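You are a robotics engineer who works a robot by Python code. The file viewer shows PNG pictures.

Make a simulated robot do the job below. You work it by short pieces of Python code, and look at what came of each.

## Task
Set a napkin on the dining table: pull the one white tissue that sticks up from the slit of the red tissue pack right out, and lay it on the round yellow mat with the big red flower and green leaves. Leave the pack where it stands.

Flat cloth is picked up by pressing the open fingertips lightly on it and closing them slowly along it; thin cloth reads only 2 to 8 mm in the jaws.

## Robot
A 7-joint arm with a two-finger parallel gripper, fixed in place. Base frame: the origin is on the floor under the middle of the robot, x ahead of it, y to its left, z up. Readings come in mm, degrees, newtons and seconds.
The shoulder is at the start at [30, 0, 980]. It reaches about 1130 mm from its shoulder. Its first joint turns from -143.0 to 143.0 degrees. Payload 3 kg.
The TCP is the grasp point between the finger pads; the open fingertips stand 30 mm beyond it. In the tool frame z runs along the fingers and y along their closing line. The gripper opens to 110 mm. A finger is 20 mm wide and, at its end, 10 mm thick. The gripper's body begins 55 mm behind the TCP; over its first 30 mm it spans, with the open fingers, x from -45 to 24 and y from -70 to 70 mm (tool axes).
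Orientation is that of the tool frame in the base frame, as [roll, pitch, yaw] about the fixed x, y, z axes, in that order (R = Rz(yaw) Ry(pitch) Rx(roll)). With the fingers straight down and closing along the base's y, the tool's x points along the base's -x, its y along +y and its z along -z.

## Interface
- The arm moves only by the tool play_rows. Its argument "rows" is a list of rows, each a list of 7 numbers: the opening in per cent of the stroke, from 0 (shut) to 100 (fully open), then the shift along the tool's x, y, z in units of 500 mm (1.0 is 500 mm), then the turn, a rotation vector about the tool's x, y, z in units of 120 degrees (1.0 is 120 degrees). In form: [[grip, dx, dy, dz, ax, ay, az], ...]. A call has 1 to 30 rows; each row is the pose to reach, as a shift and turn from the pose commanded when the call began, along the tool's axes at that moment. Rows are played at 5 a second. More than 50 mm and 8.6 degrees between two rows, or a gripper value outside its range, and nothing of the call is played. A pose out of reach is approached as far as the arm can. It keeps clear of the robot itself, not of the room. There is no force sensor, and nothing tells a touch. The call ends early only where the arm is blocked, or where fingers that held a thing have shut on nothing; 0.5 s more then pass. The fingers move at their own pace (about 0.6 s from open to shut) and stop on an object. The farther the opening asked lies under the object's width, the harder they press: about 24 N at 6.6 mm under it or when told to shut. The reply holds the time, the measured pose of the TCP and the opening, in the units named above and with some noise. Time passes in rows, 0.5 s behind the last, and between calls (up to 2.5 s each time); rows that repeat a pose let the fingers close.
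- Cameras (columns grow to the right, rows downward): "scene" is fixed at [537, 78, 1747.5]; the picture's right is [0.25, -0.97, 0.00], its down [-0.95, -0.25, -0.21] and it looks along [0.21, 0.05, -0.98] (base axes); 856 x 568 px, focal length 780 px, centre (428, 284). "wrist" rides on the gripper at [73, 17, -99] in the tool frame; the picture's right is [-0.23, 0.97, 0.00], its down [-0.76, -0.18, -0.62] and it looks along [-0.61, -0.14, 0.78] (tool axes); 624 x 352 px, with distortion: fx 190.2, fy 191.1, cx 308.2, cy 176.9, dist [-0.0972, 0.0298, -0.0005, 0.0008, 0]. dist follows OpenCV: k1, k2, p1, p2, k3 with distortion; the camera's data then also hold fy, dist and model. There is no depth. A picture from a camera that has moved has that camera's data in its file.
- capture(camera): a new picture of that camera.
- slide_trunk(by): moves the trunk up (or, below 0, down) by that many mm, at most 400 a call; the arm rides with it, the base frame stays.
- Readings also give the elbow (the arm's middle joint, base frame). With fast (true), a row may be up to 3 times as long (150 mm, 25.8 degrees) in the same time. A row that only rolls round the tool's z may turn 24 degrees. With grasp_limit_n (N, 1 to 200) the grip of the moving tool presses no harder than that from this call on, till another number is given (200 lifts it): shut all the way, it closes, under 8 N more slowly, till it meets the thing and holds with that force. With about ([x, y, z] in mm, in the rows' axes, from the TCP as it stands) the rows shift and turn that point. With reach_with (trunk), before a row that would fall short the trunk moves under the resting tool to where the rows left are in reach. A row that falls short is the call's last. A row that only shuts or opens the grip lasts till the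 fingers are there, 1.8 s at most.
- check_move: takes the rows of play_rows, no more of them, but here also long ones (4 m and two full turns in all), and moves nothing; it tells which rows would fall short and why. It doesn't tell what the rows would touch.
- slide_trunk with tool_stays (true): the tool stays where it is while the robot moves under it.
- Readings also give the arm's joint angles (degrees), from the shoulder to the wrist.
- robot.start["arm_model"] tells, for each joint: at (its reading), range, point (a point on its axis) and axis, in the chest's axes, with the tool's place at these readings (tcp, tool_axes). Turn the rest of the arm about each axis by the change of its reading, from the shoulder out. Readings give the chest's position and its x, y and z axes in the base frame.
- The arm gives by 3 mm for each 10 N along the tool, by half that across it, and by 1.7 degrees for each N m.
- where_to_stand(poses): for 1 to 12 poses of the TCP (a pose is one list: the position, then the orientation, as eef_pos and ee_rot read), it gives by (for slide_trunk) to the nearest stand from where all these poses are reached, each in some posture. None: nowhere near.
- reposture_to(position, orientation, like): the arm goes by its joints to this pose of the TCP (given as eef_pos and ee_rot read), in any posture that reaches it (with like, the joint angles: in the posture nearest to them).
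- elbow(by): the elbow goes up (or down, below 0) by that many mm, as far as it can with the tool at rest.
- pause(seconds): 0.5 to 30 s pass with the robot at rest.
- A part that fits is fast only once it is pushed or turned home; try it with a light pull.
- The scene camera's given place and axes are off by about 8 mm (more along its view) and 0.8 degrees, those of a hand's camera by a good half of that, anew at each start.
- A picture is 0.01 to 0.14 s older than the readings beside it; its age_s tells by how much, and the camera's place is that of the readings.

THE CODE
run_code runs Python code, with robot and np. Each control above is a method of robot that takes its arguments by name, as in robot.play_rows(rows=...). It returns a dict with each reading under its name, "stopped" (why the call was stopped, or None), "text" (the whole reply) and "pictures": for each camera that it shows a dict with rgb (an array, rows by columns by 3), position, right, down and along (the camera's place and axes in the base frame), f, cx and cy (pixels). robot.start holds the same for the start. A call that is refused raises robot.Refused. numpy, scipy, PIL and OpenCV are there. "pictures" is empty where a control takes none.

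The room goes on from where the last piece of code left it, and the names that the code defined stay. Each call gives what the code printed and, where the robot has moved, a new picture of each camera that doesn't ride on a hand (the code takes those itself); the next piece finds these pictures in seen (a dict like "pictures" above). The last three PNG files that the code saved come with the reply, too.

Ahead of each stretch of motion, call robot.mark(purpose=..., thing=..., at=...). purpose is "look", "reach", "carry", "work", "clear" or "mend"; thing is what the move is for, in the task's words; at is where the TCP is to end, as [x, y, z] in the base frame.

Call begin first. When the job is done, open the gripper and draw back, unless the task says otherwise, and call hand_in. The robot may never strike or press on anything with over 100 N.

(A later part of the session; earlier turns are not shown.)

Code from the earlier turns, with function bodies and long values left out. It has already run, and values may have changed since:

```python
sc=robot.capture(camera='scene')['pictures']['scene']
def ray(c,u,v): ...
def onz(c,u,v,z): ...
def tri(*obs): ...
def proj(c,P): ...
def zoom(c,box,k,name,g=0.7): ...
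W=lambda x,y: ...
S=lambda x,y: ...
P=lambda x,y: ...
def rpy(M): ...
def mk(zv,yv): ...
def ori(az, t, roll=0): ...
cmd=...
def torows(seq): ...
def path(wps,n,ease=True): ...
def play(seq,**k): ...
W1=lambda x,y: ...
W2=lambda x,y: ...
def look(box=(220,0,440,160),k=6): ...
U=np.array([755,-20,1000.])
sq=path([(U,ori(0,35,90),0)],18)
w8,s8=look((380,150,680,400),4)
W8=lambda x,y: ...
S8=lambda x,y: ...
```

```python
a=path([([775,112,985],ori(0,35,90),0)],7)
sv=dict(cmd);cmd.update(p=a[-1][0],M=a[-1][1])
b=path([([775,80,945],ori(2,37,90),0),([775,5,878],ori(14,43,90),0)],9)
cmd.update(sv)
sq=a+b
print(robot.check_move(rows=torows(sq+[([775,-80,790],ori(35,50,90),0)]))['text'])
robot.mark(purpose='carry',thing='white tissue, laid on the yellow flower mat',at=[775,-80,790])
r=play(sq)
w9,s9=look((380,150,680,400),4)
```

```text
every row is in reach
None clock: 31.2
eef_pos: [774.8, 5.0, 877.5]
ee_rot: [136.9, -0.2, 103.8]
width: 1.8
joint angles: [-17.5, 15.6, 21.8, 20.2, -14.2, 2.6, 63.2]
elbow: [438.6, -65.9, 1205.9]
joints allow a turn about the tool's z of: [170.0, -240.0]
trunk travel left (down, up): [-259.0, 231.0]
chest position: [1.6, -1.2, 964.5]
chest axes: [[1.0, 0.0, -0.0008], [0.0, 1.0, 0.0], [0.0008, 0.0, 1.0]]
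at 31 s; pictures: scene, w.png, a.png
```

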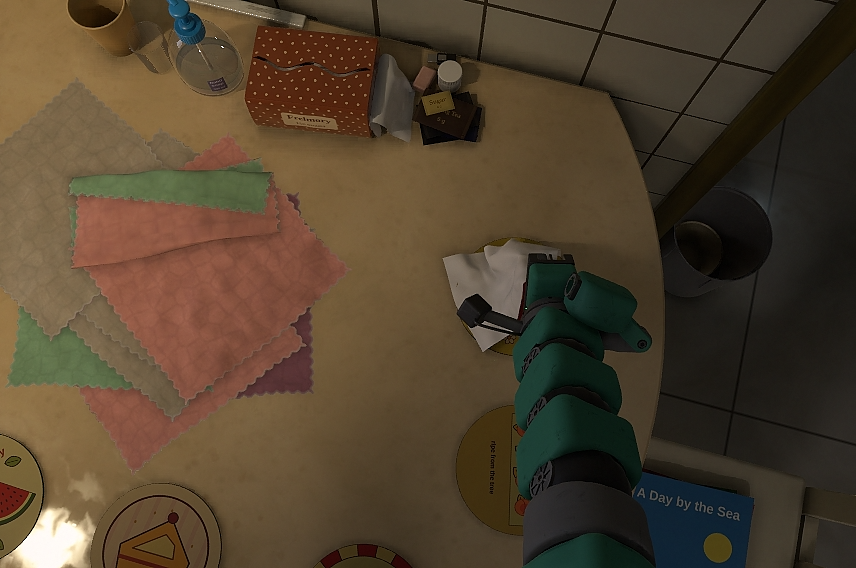

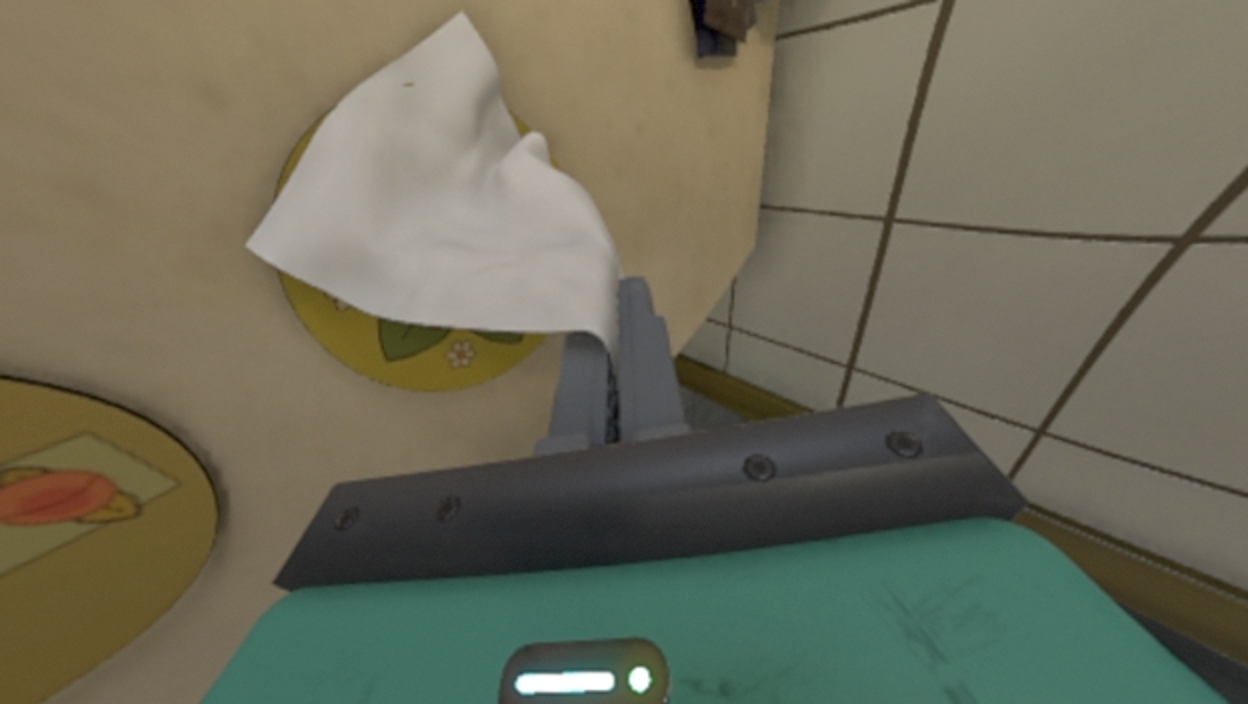

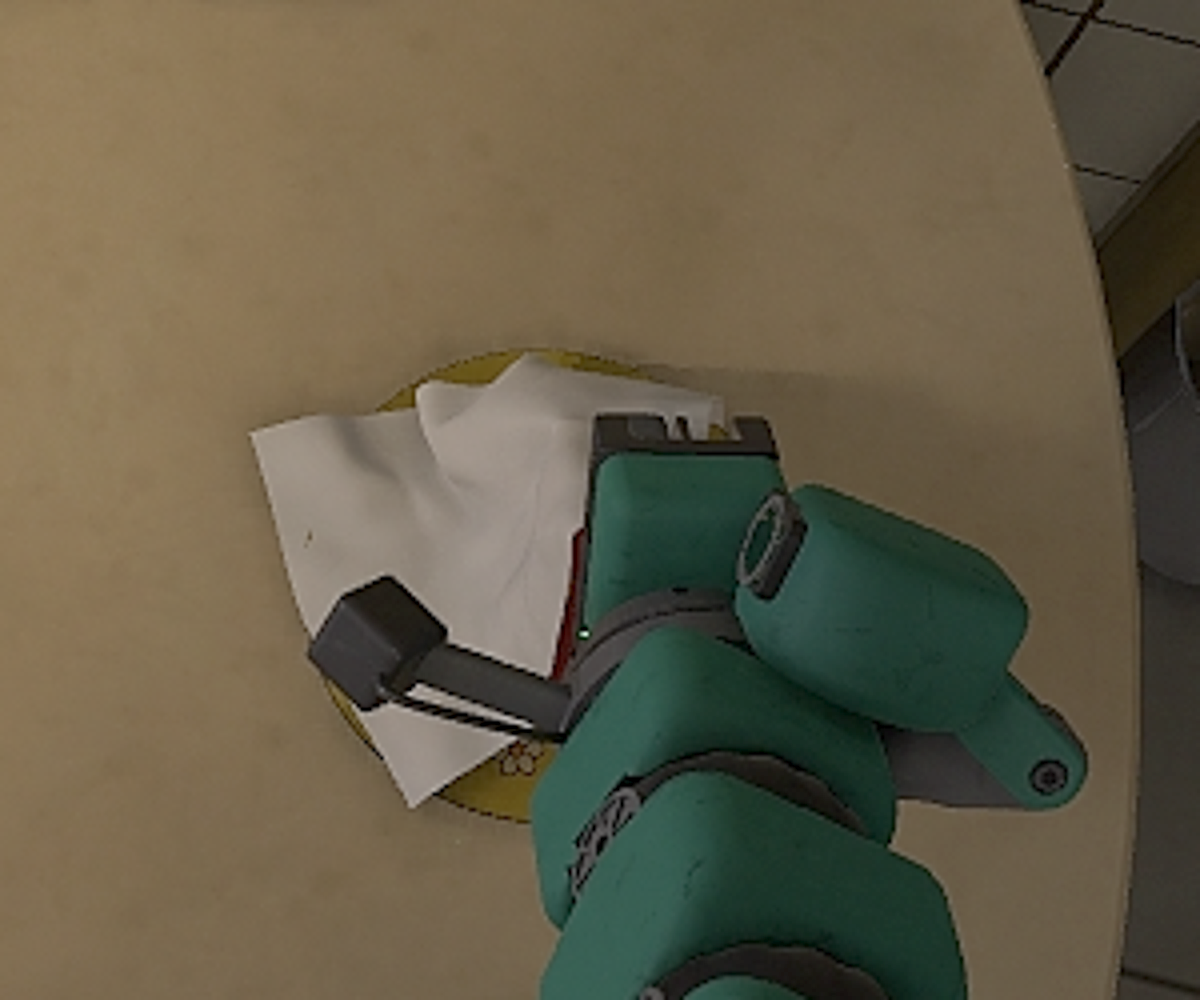

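```python
C=onz(w9,463/2-.5,11/2-.5,757);B=onz(w9,246/2-.5,244/2-.5,758)
print(B,C,np.linalg.norm(B-C))
print(onz(s9,380+250/4-.5,150+434/4-.5,757),onz(s9,380+413/4-.5,150+808/4-.5,757),onz(sc,515.5,295,757))
print(np.linalg.norm(B-cmd['p']), onz(w9,460/2-.5,354/2-.5,756),onz(*S(1018,382),756),tri((w9,460/2-.5,354/2-.5),S(1018,382)))
print(tri((w9,179/2-.5,483/2-.5),W8(313,332)),tri((w9,86/2-.5,433/2-.5),W8(276,299)))
```

```text
[687.90128552  40.59717068 758.        ] [796.60650256 123.5537056  757.        ] 136.74652060649214
[785.86927844 123.56274802 757.        ] [679.72858558  42.84631896 757.        ] [761.85245068  19.15660834 757.        ]
152.4904738819858 [757.82261723 -37.84646773 756.        ] [748.89302872 -34.96180607 756.        ] (array([751.1, -33.4, 765.3]), [4.2, 4.2])
(array([626.1, -50. , 751.6]), [0.8, 0.8]) (array([621.3, -16. , 754.7]), [0.4, 0.4])
at 31 s; pictures: none, as the robot has not moved
```

```python
E=np.array([750,-70,791.])
sq=path([([752,-16,860],ori(24,45,90),0),(E,ori(40,50,90),0)],10)
print(robot.check_move(rows=torows(sq))['text'])
robot.mark(purpose='carry',thing='white tissue, laid on the yellow flower mat',at=E.tolist())
r=play(sq)
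w10,s10=look((380,150,680,400),4)
```

```text
every row is in reach
None clock: 33.7
eef_pos: [748.3, -70.7, 790.9]
ee_rot: [130.2, 0.2, 129.9]
width: 1.8
joint angles: [-21.7, 21.2, 33.8, 13.6, 35.6, 15.6, -19.8]
elbow: [435.2, -143.2, 1103.5]
joints allow a turn about the tool's z of: [210.0, -150.0]
trunk travel left (down, up): [-259.0, 231.0]
chest position: [1.4, -1.1, 964.2]
chest axes: [[1.0, 0.0, -0.0005], [0.0, 1.0, -0.0001], [0.0005, 0.0001, 1.0]]
at 34 s; pictures: scene, w.png, a.png
```

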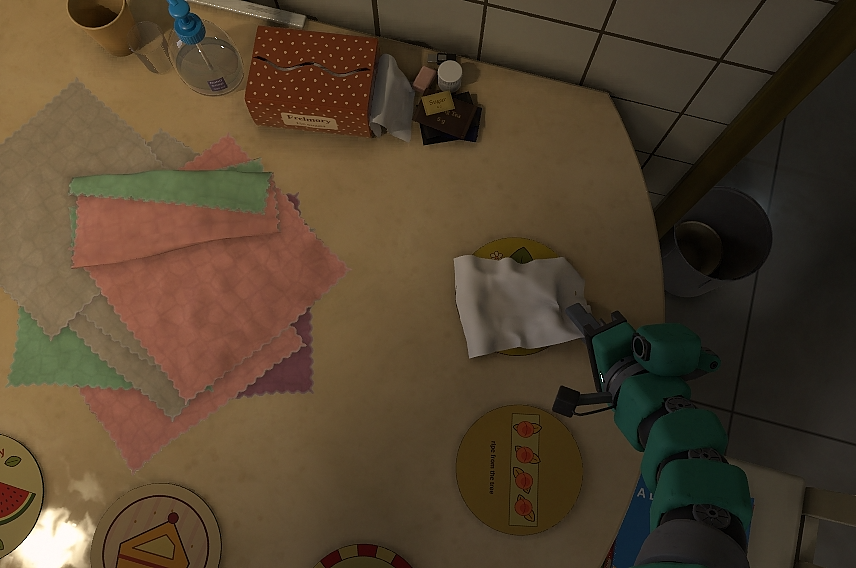

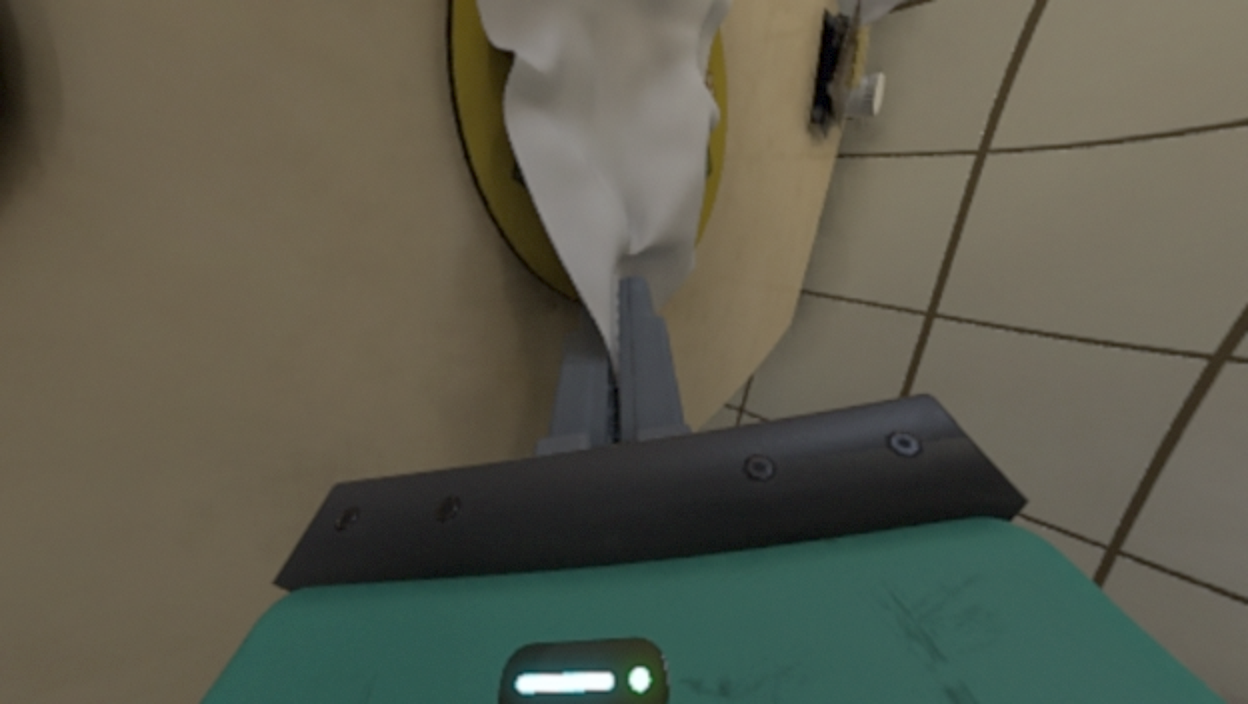

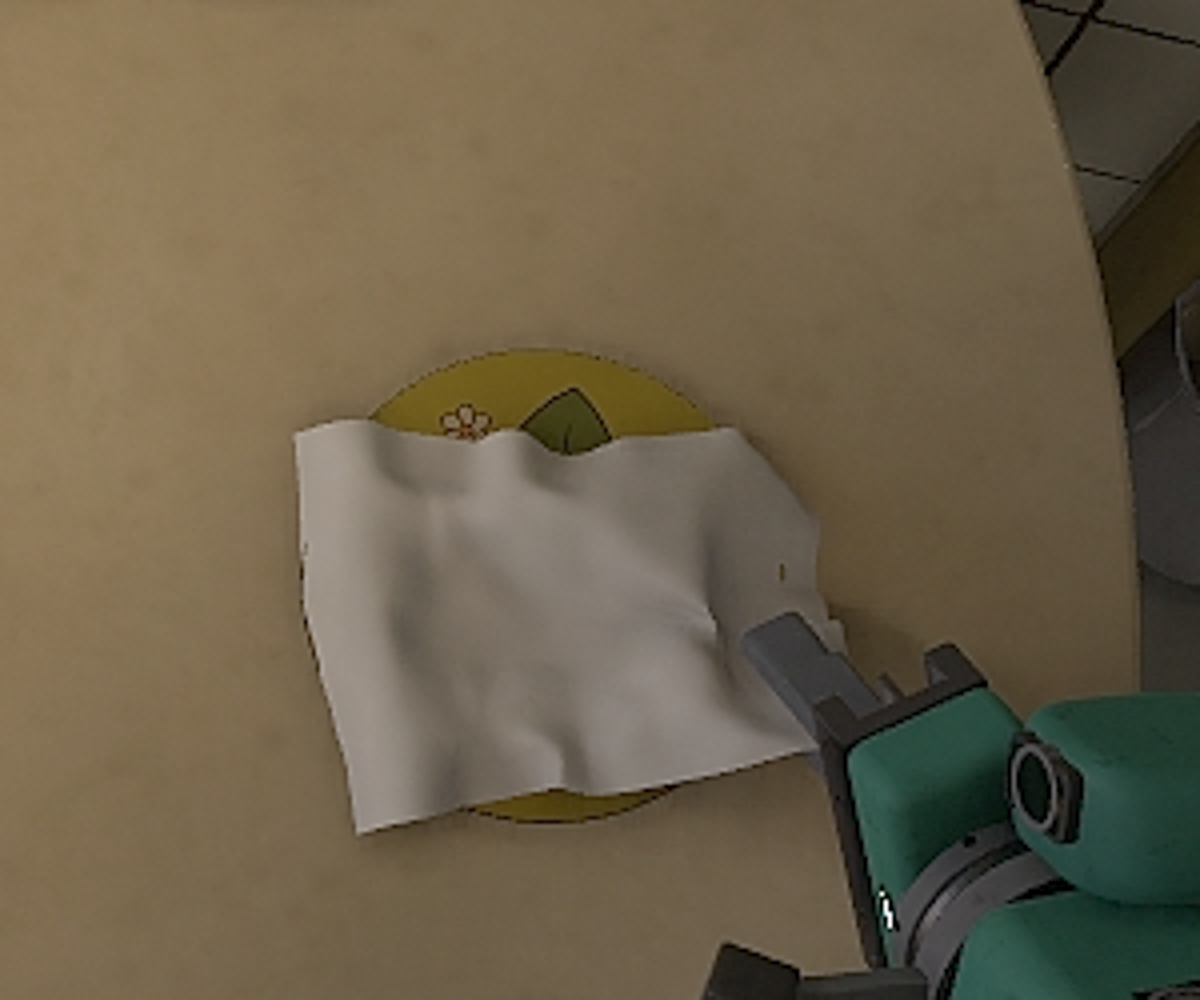

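```python
M=cmd['M'];yv=M[:,1];zv=M[:,2];h=np.array([zv[0],zv[1],0]);h/=np.linalg.norm(h)
def q(g,back,up): return (E+yv*g*0.55-h*back+[0,0,up],M,g)
sq=[q(12,0,0),q(24,0,0),q(28,6,1),q(28,18,3),q(28,34,7),q(30,52,16),q(42,70,34),q(60,86,60),q(80,98,88),q(100,106,108),q(100,108,116)]
print(sq[-1][0],robot.check_move(rows=torows(sq))['text'])
robot.mark(purpose='clear',thing='white tissue on the yellow flower mat',at=sq[-1][0].tolist())
r=play(sq)
w11,s11=look((380,150,680,400),4)
```

```text
[ 694.34941335 -116.69638673  949.13244437] every row is in reach
None clock: 36.7
eef_pos: [692.8, -117.4, 950.1]
ee_rot: [129.9, 0.1, 129.9]
width: 109.6
joint angles: [5.7, 13.4, 21.3, 20.5, 27.9, 13.8, -9.5]
elbow: [363.4, -213.5, 1245.4]
joints allow a turn about the tool's z of: [190.0, -170.0]
trunk travel left (down, up): [-259.0, 231.0]
chest position: [1.5, -1.2, 964.0]
chest axes: [[1.0, 0.0, -0.0007], [0.0, 1.0, 0.0], [0.0007, 0.0, 1.0]]
at 37 s; pictures: scene, w.png, a.png
```

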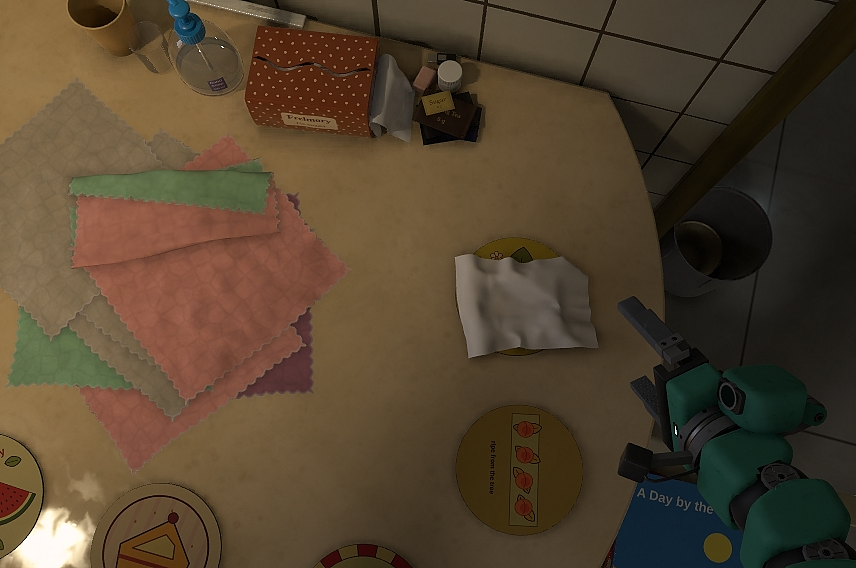

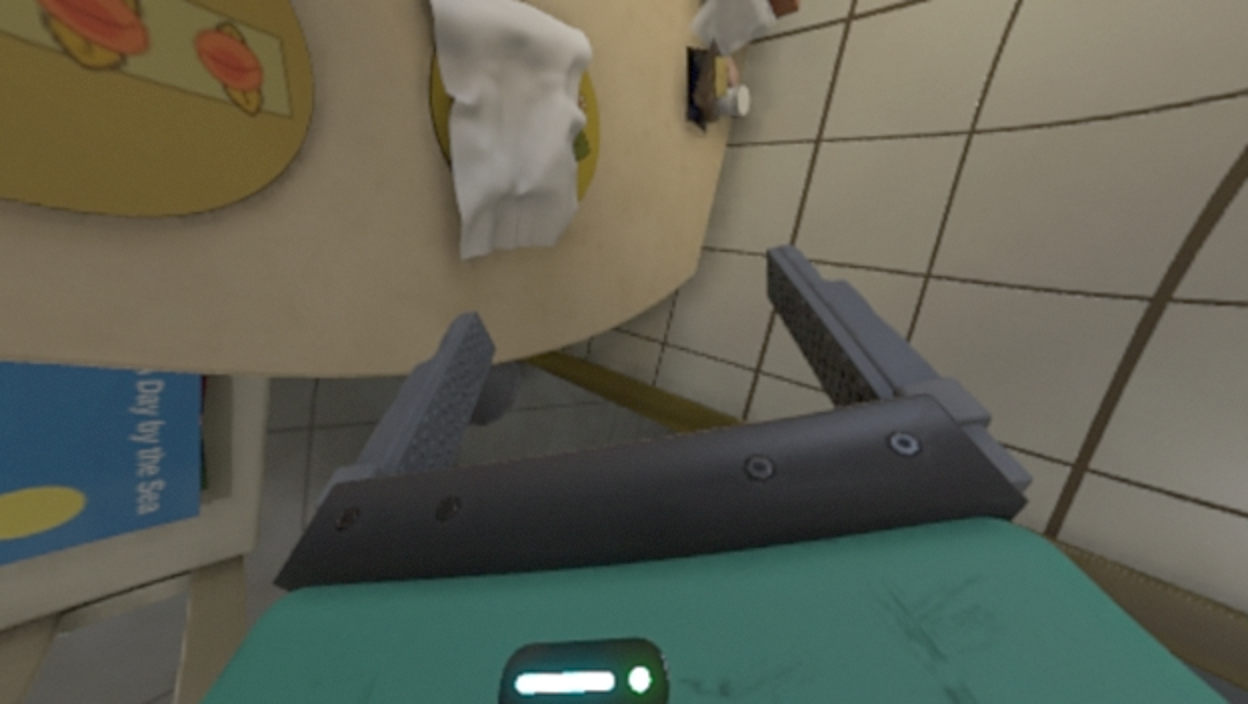

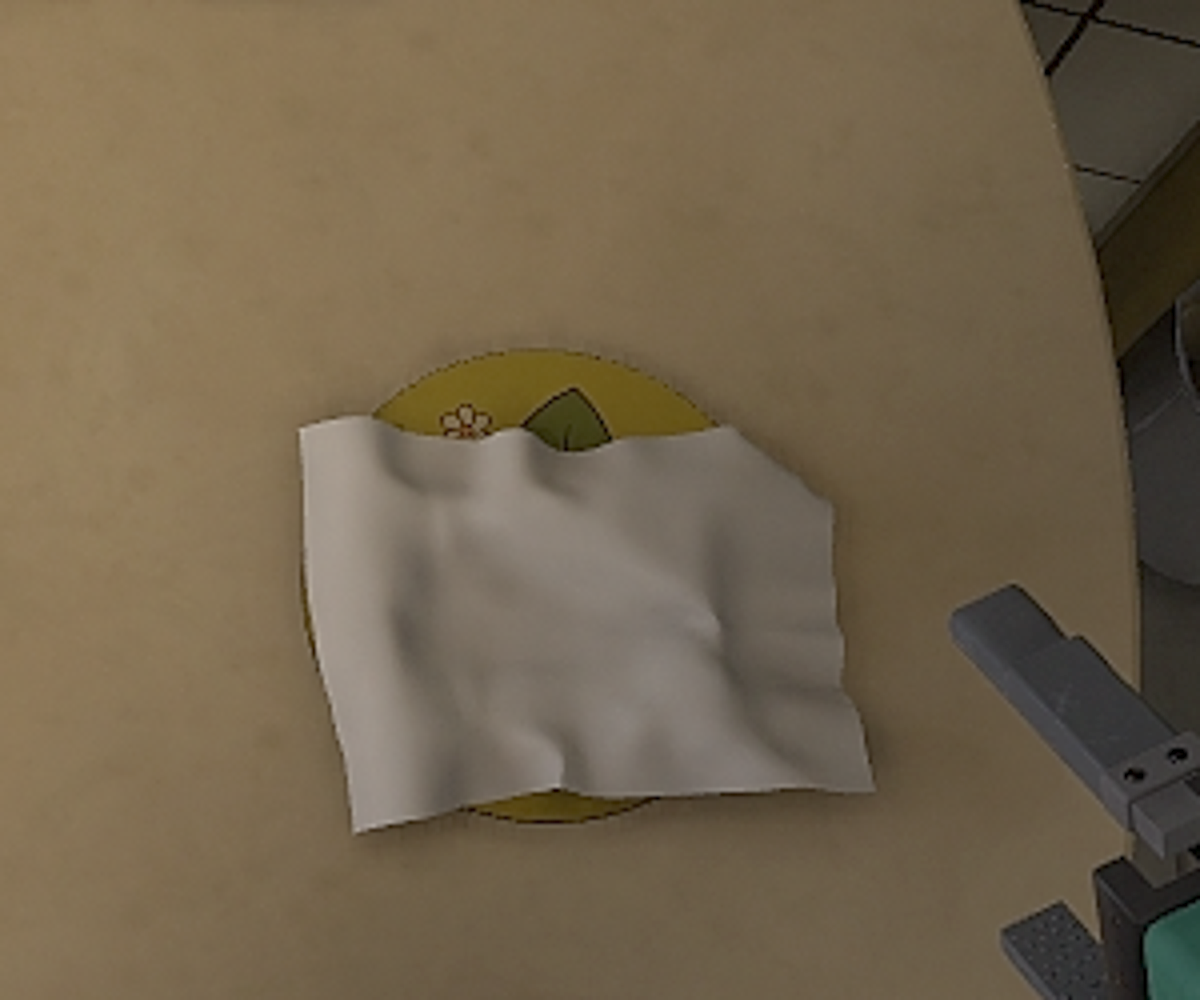

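Request:
hand_in()

```text
Handed in.
```

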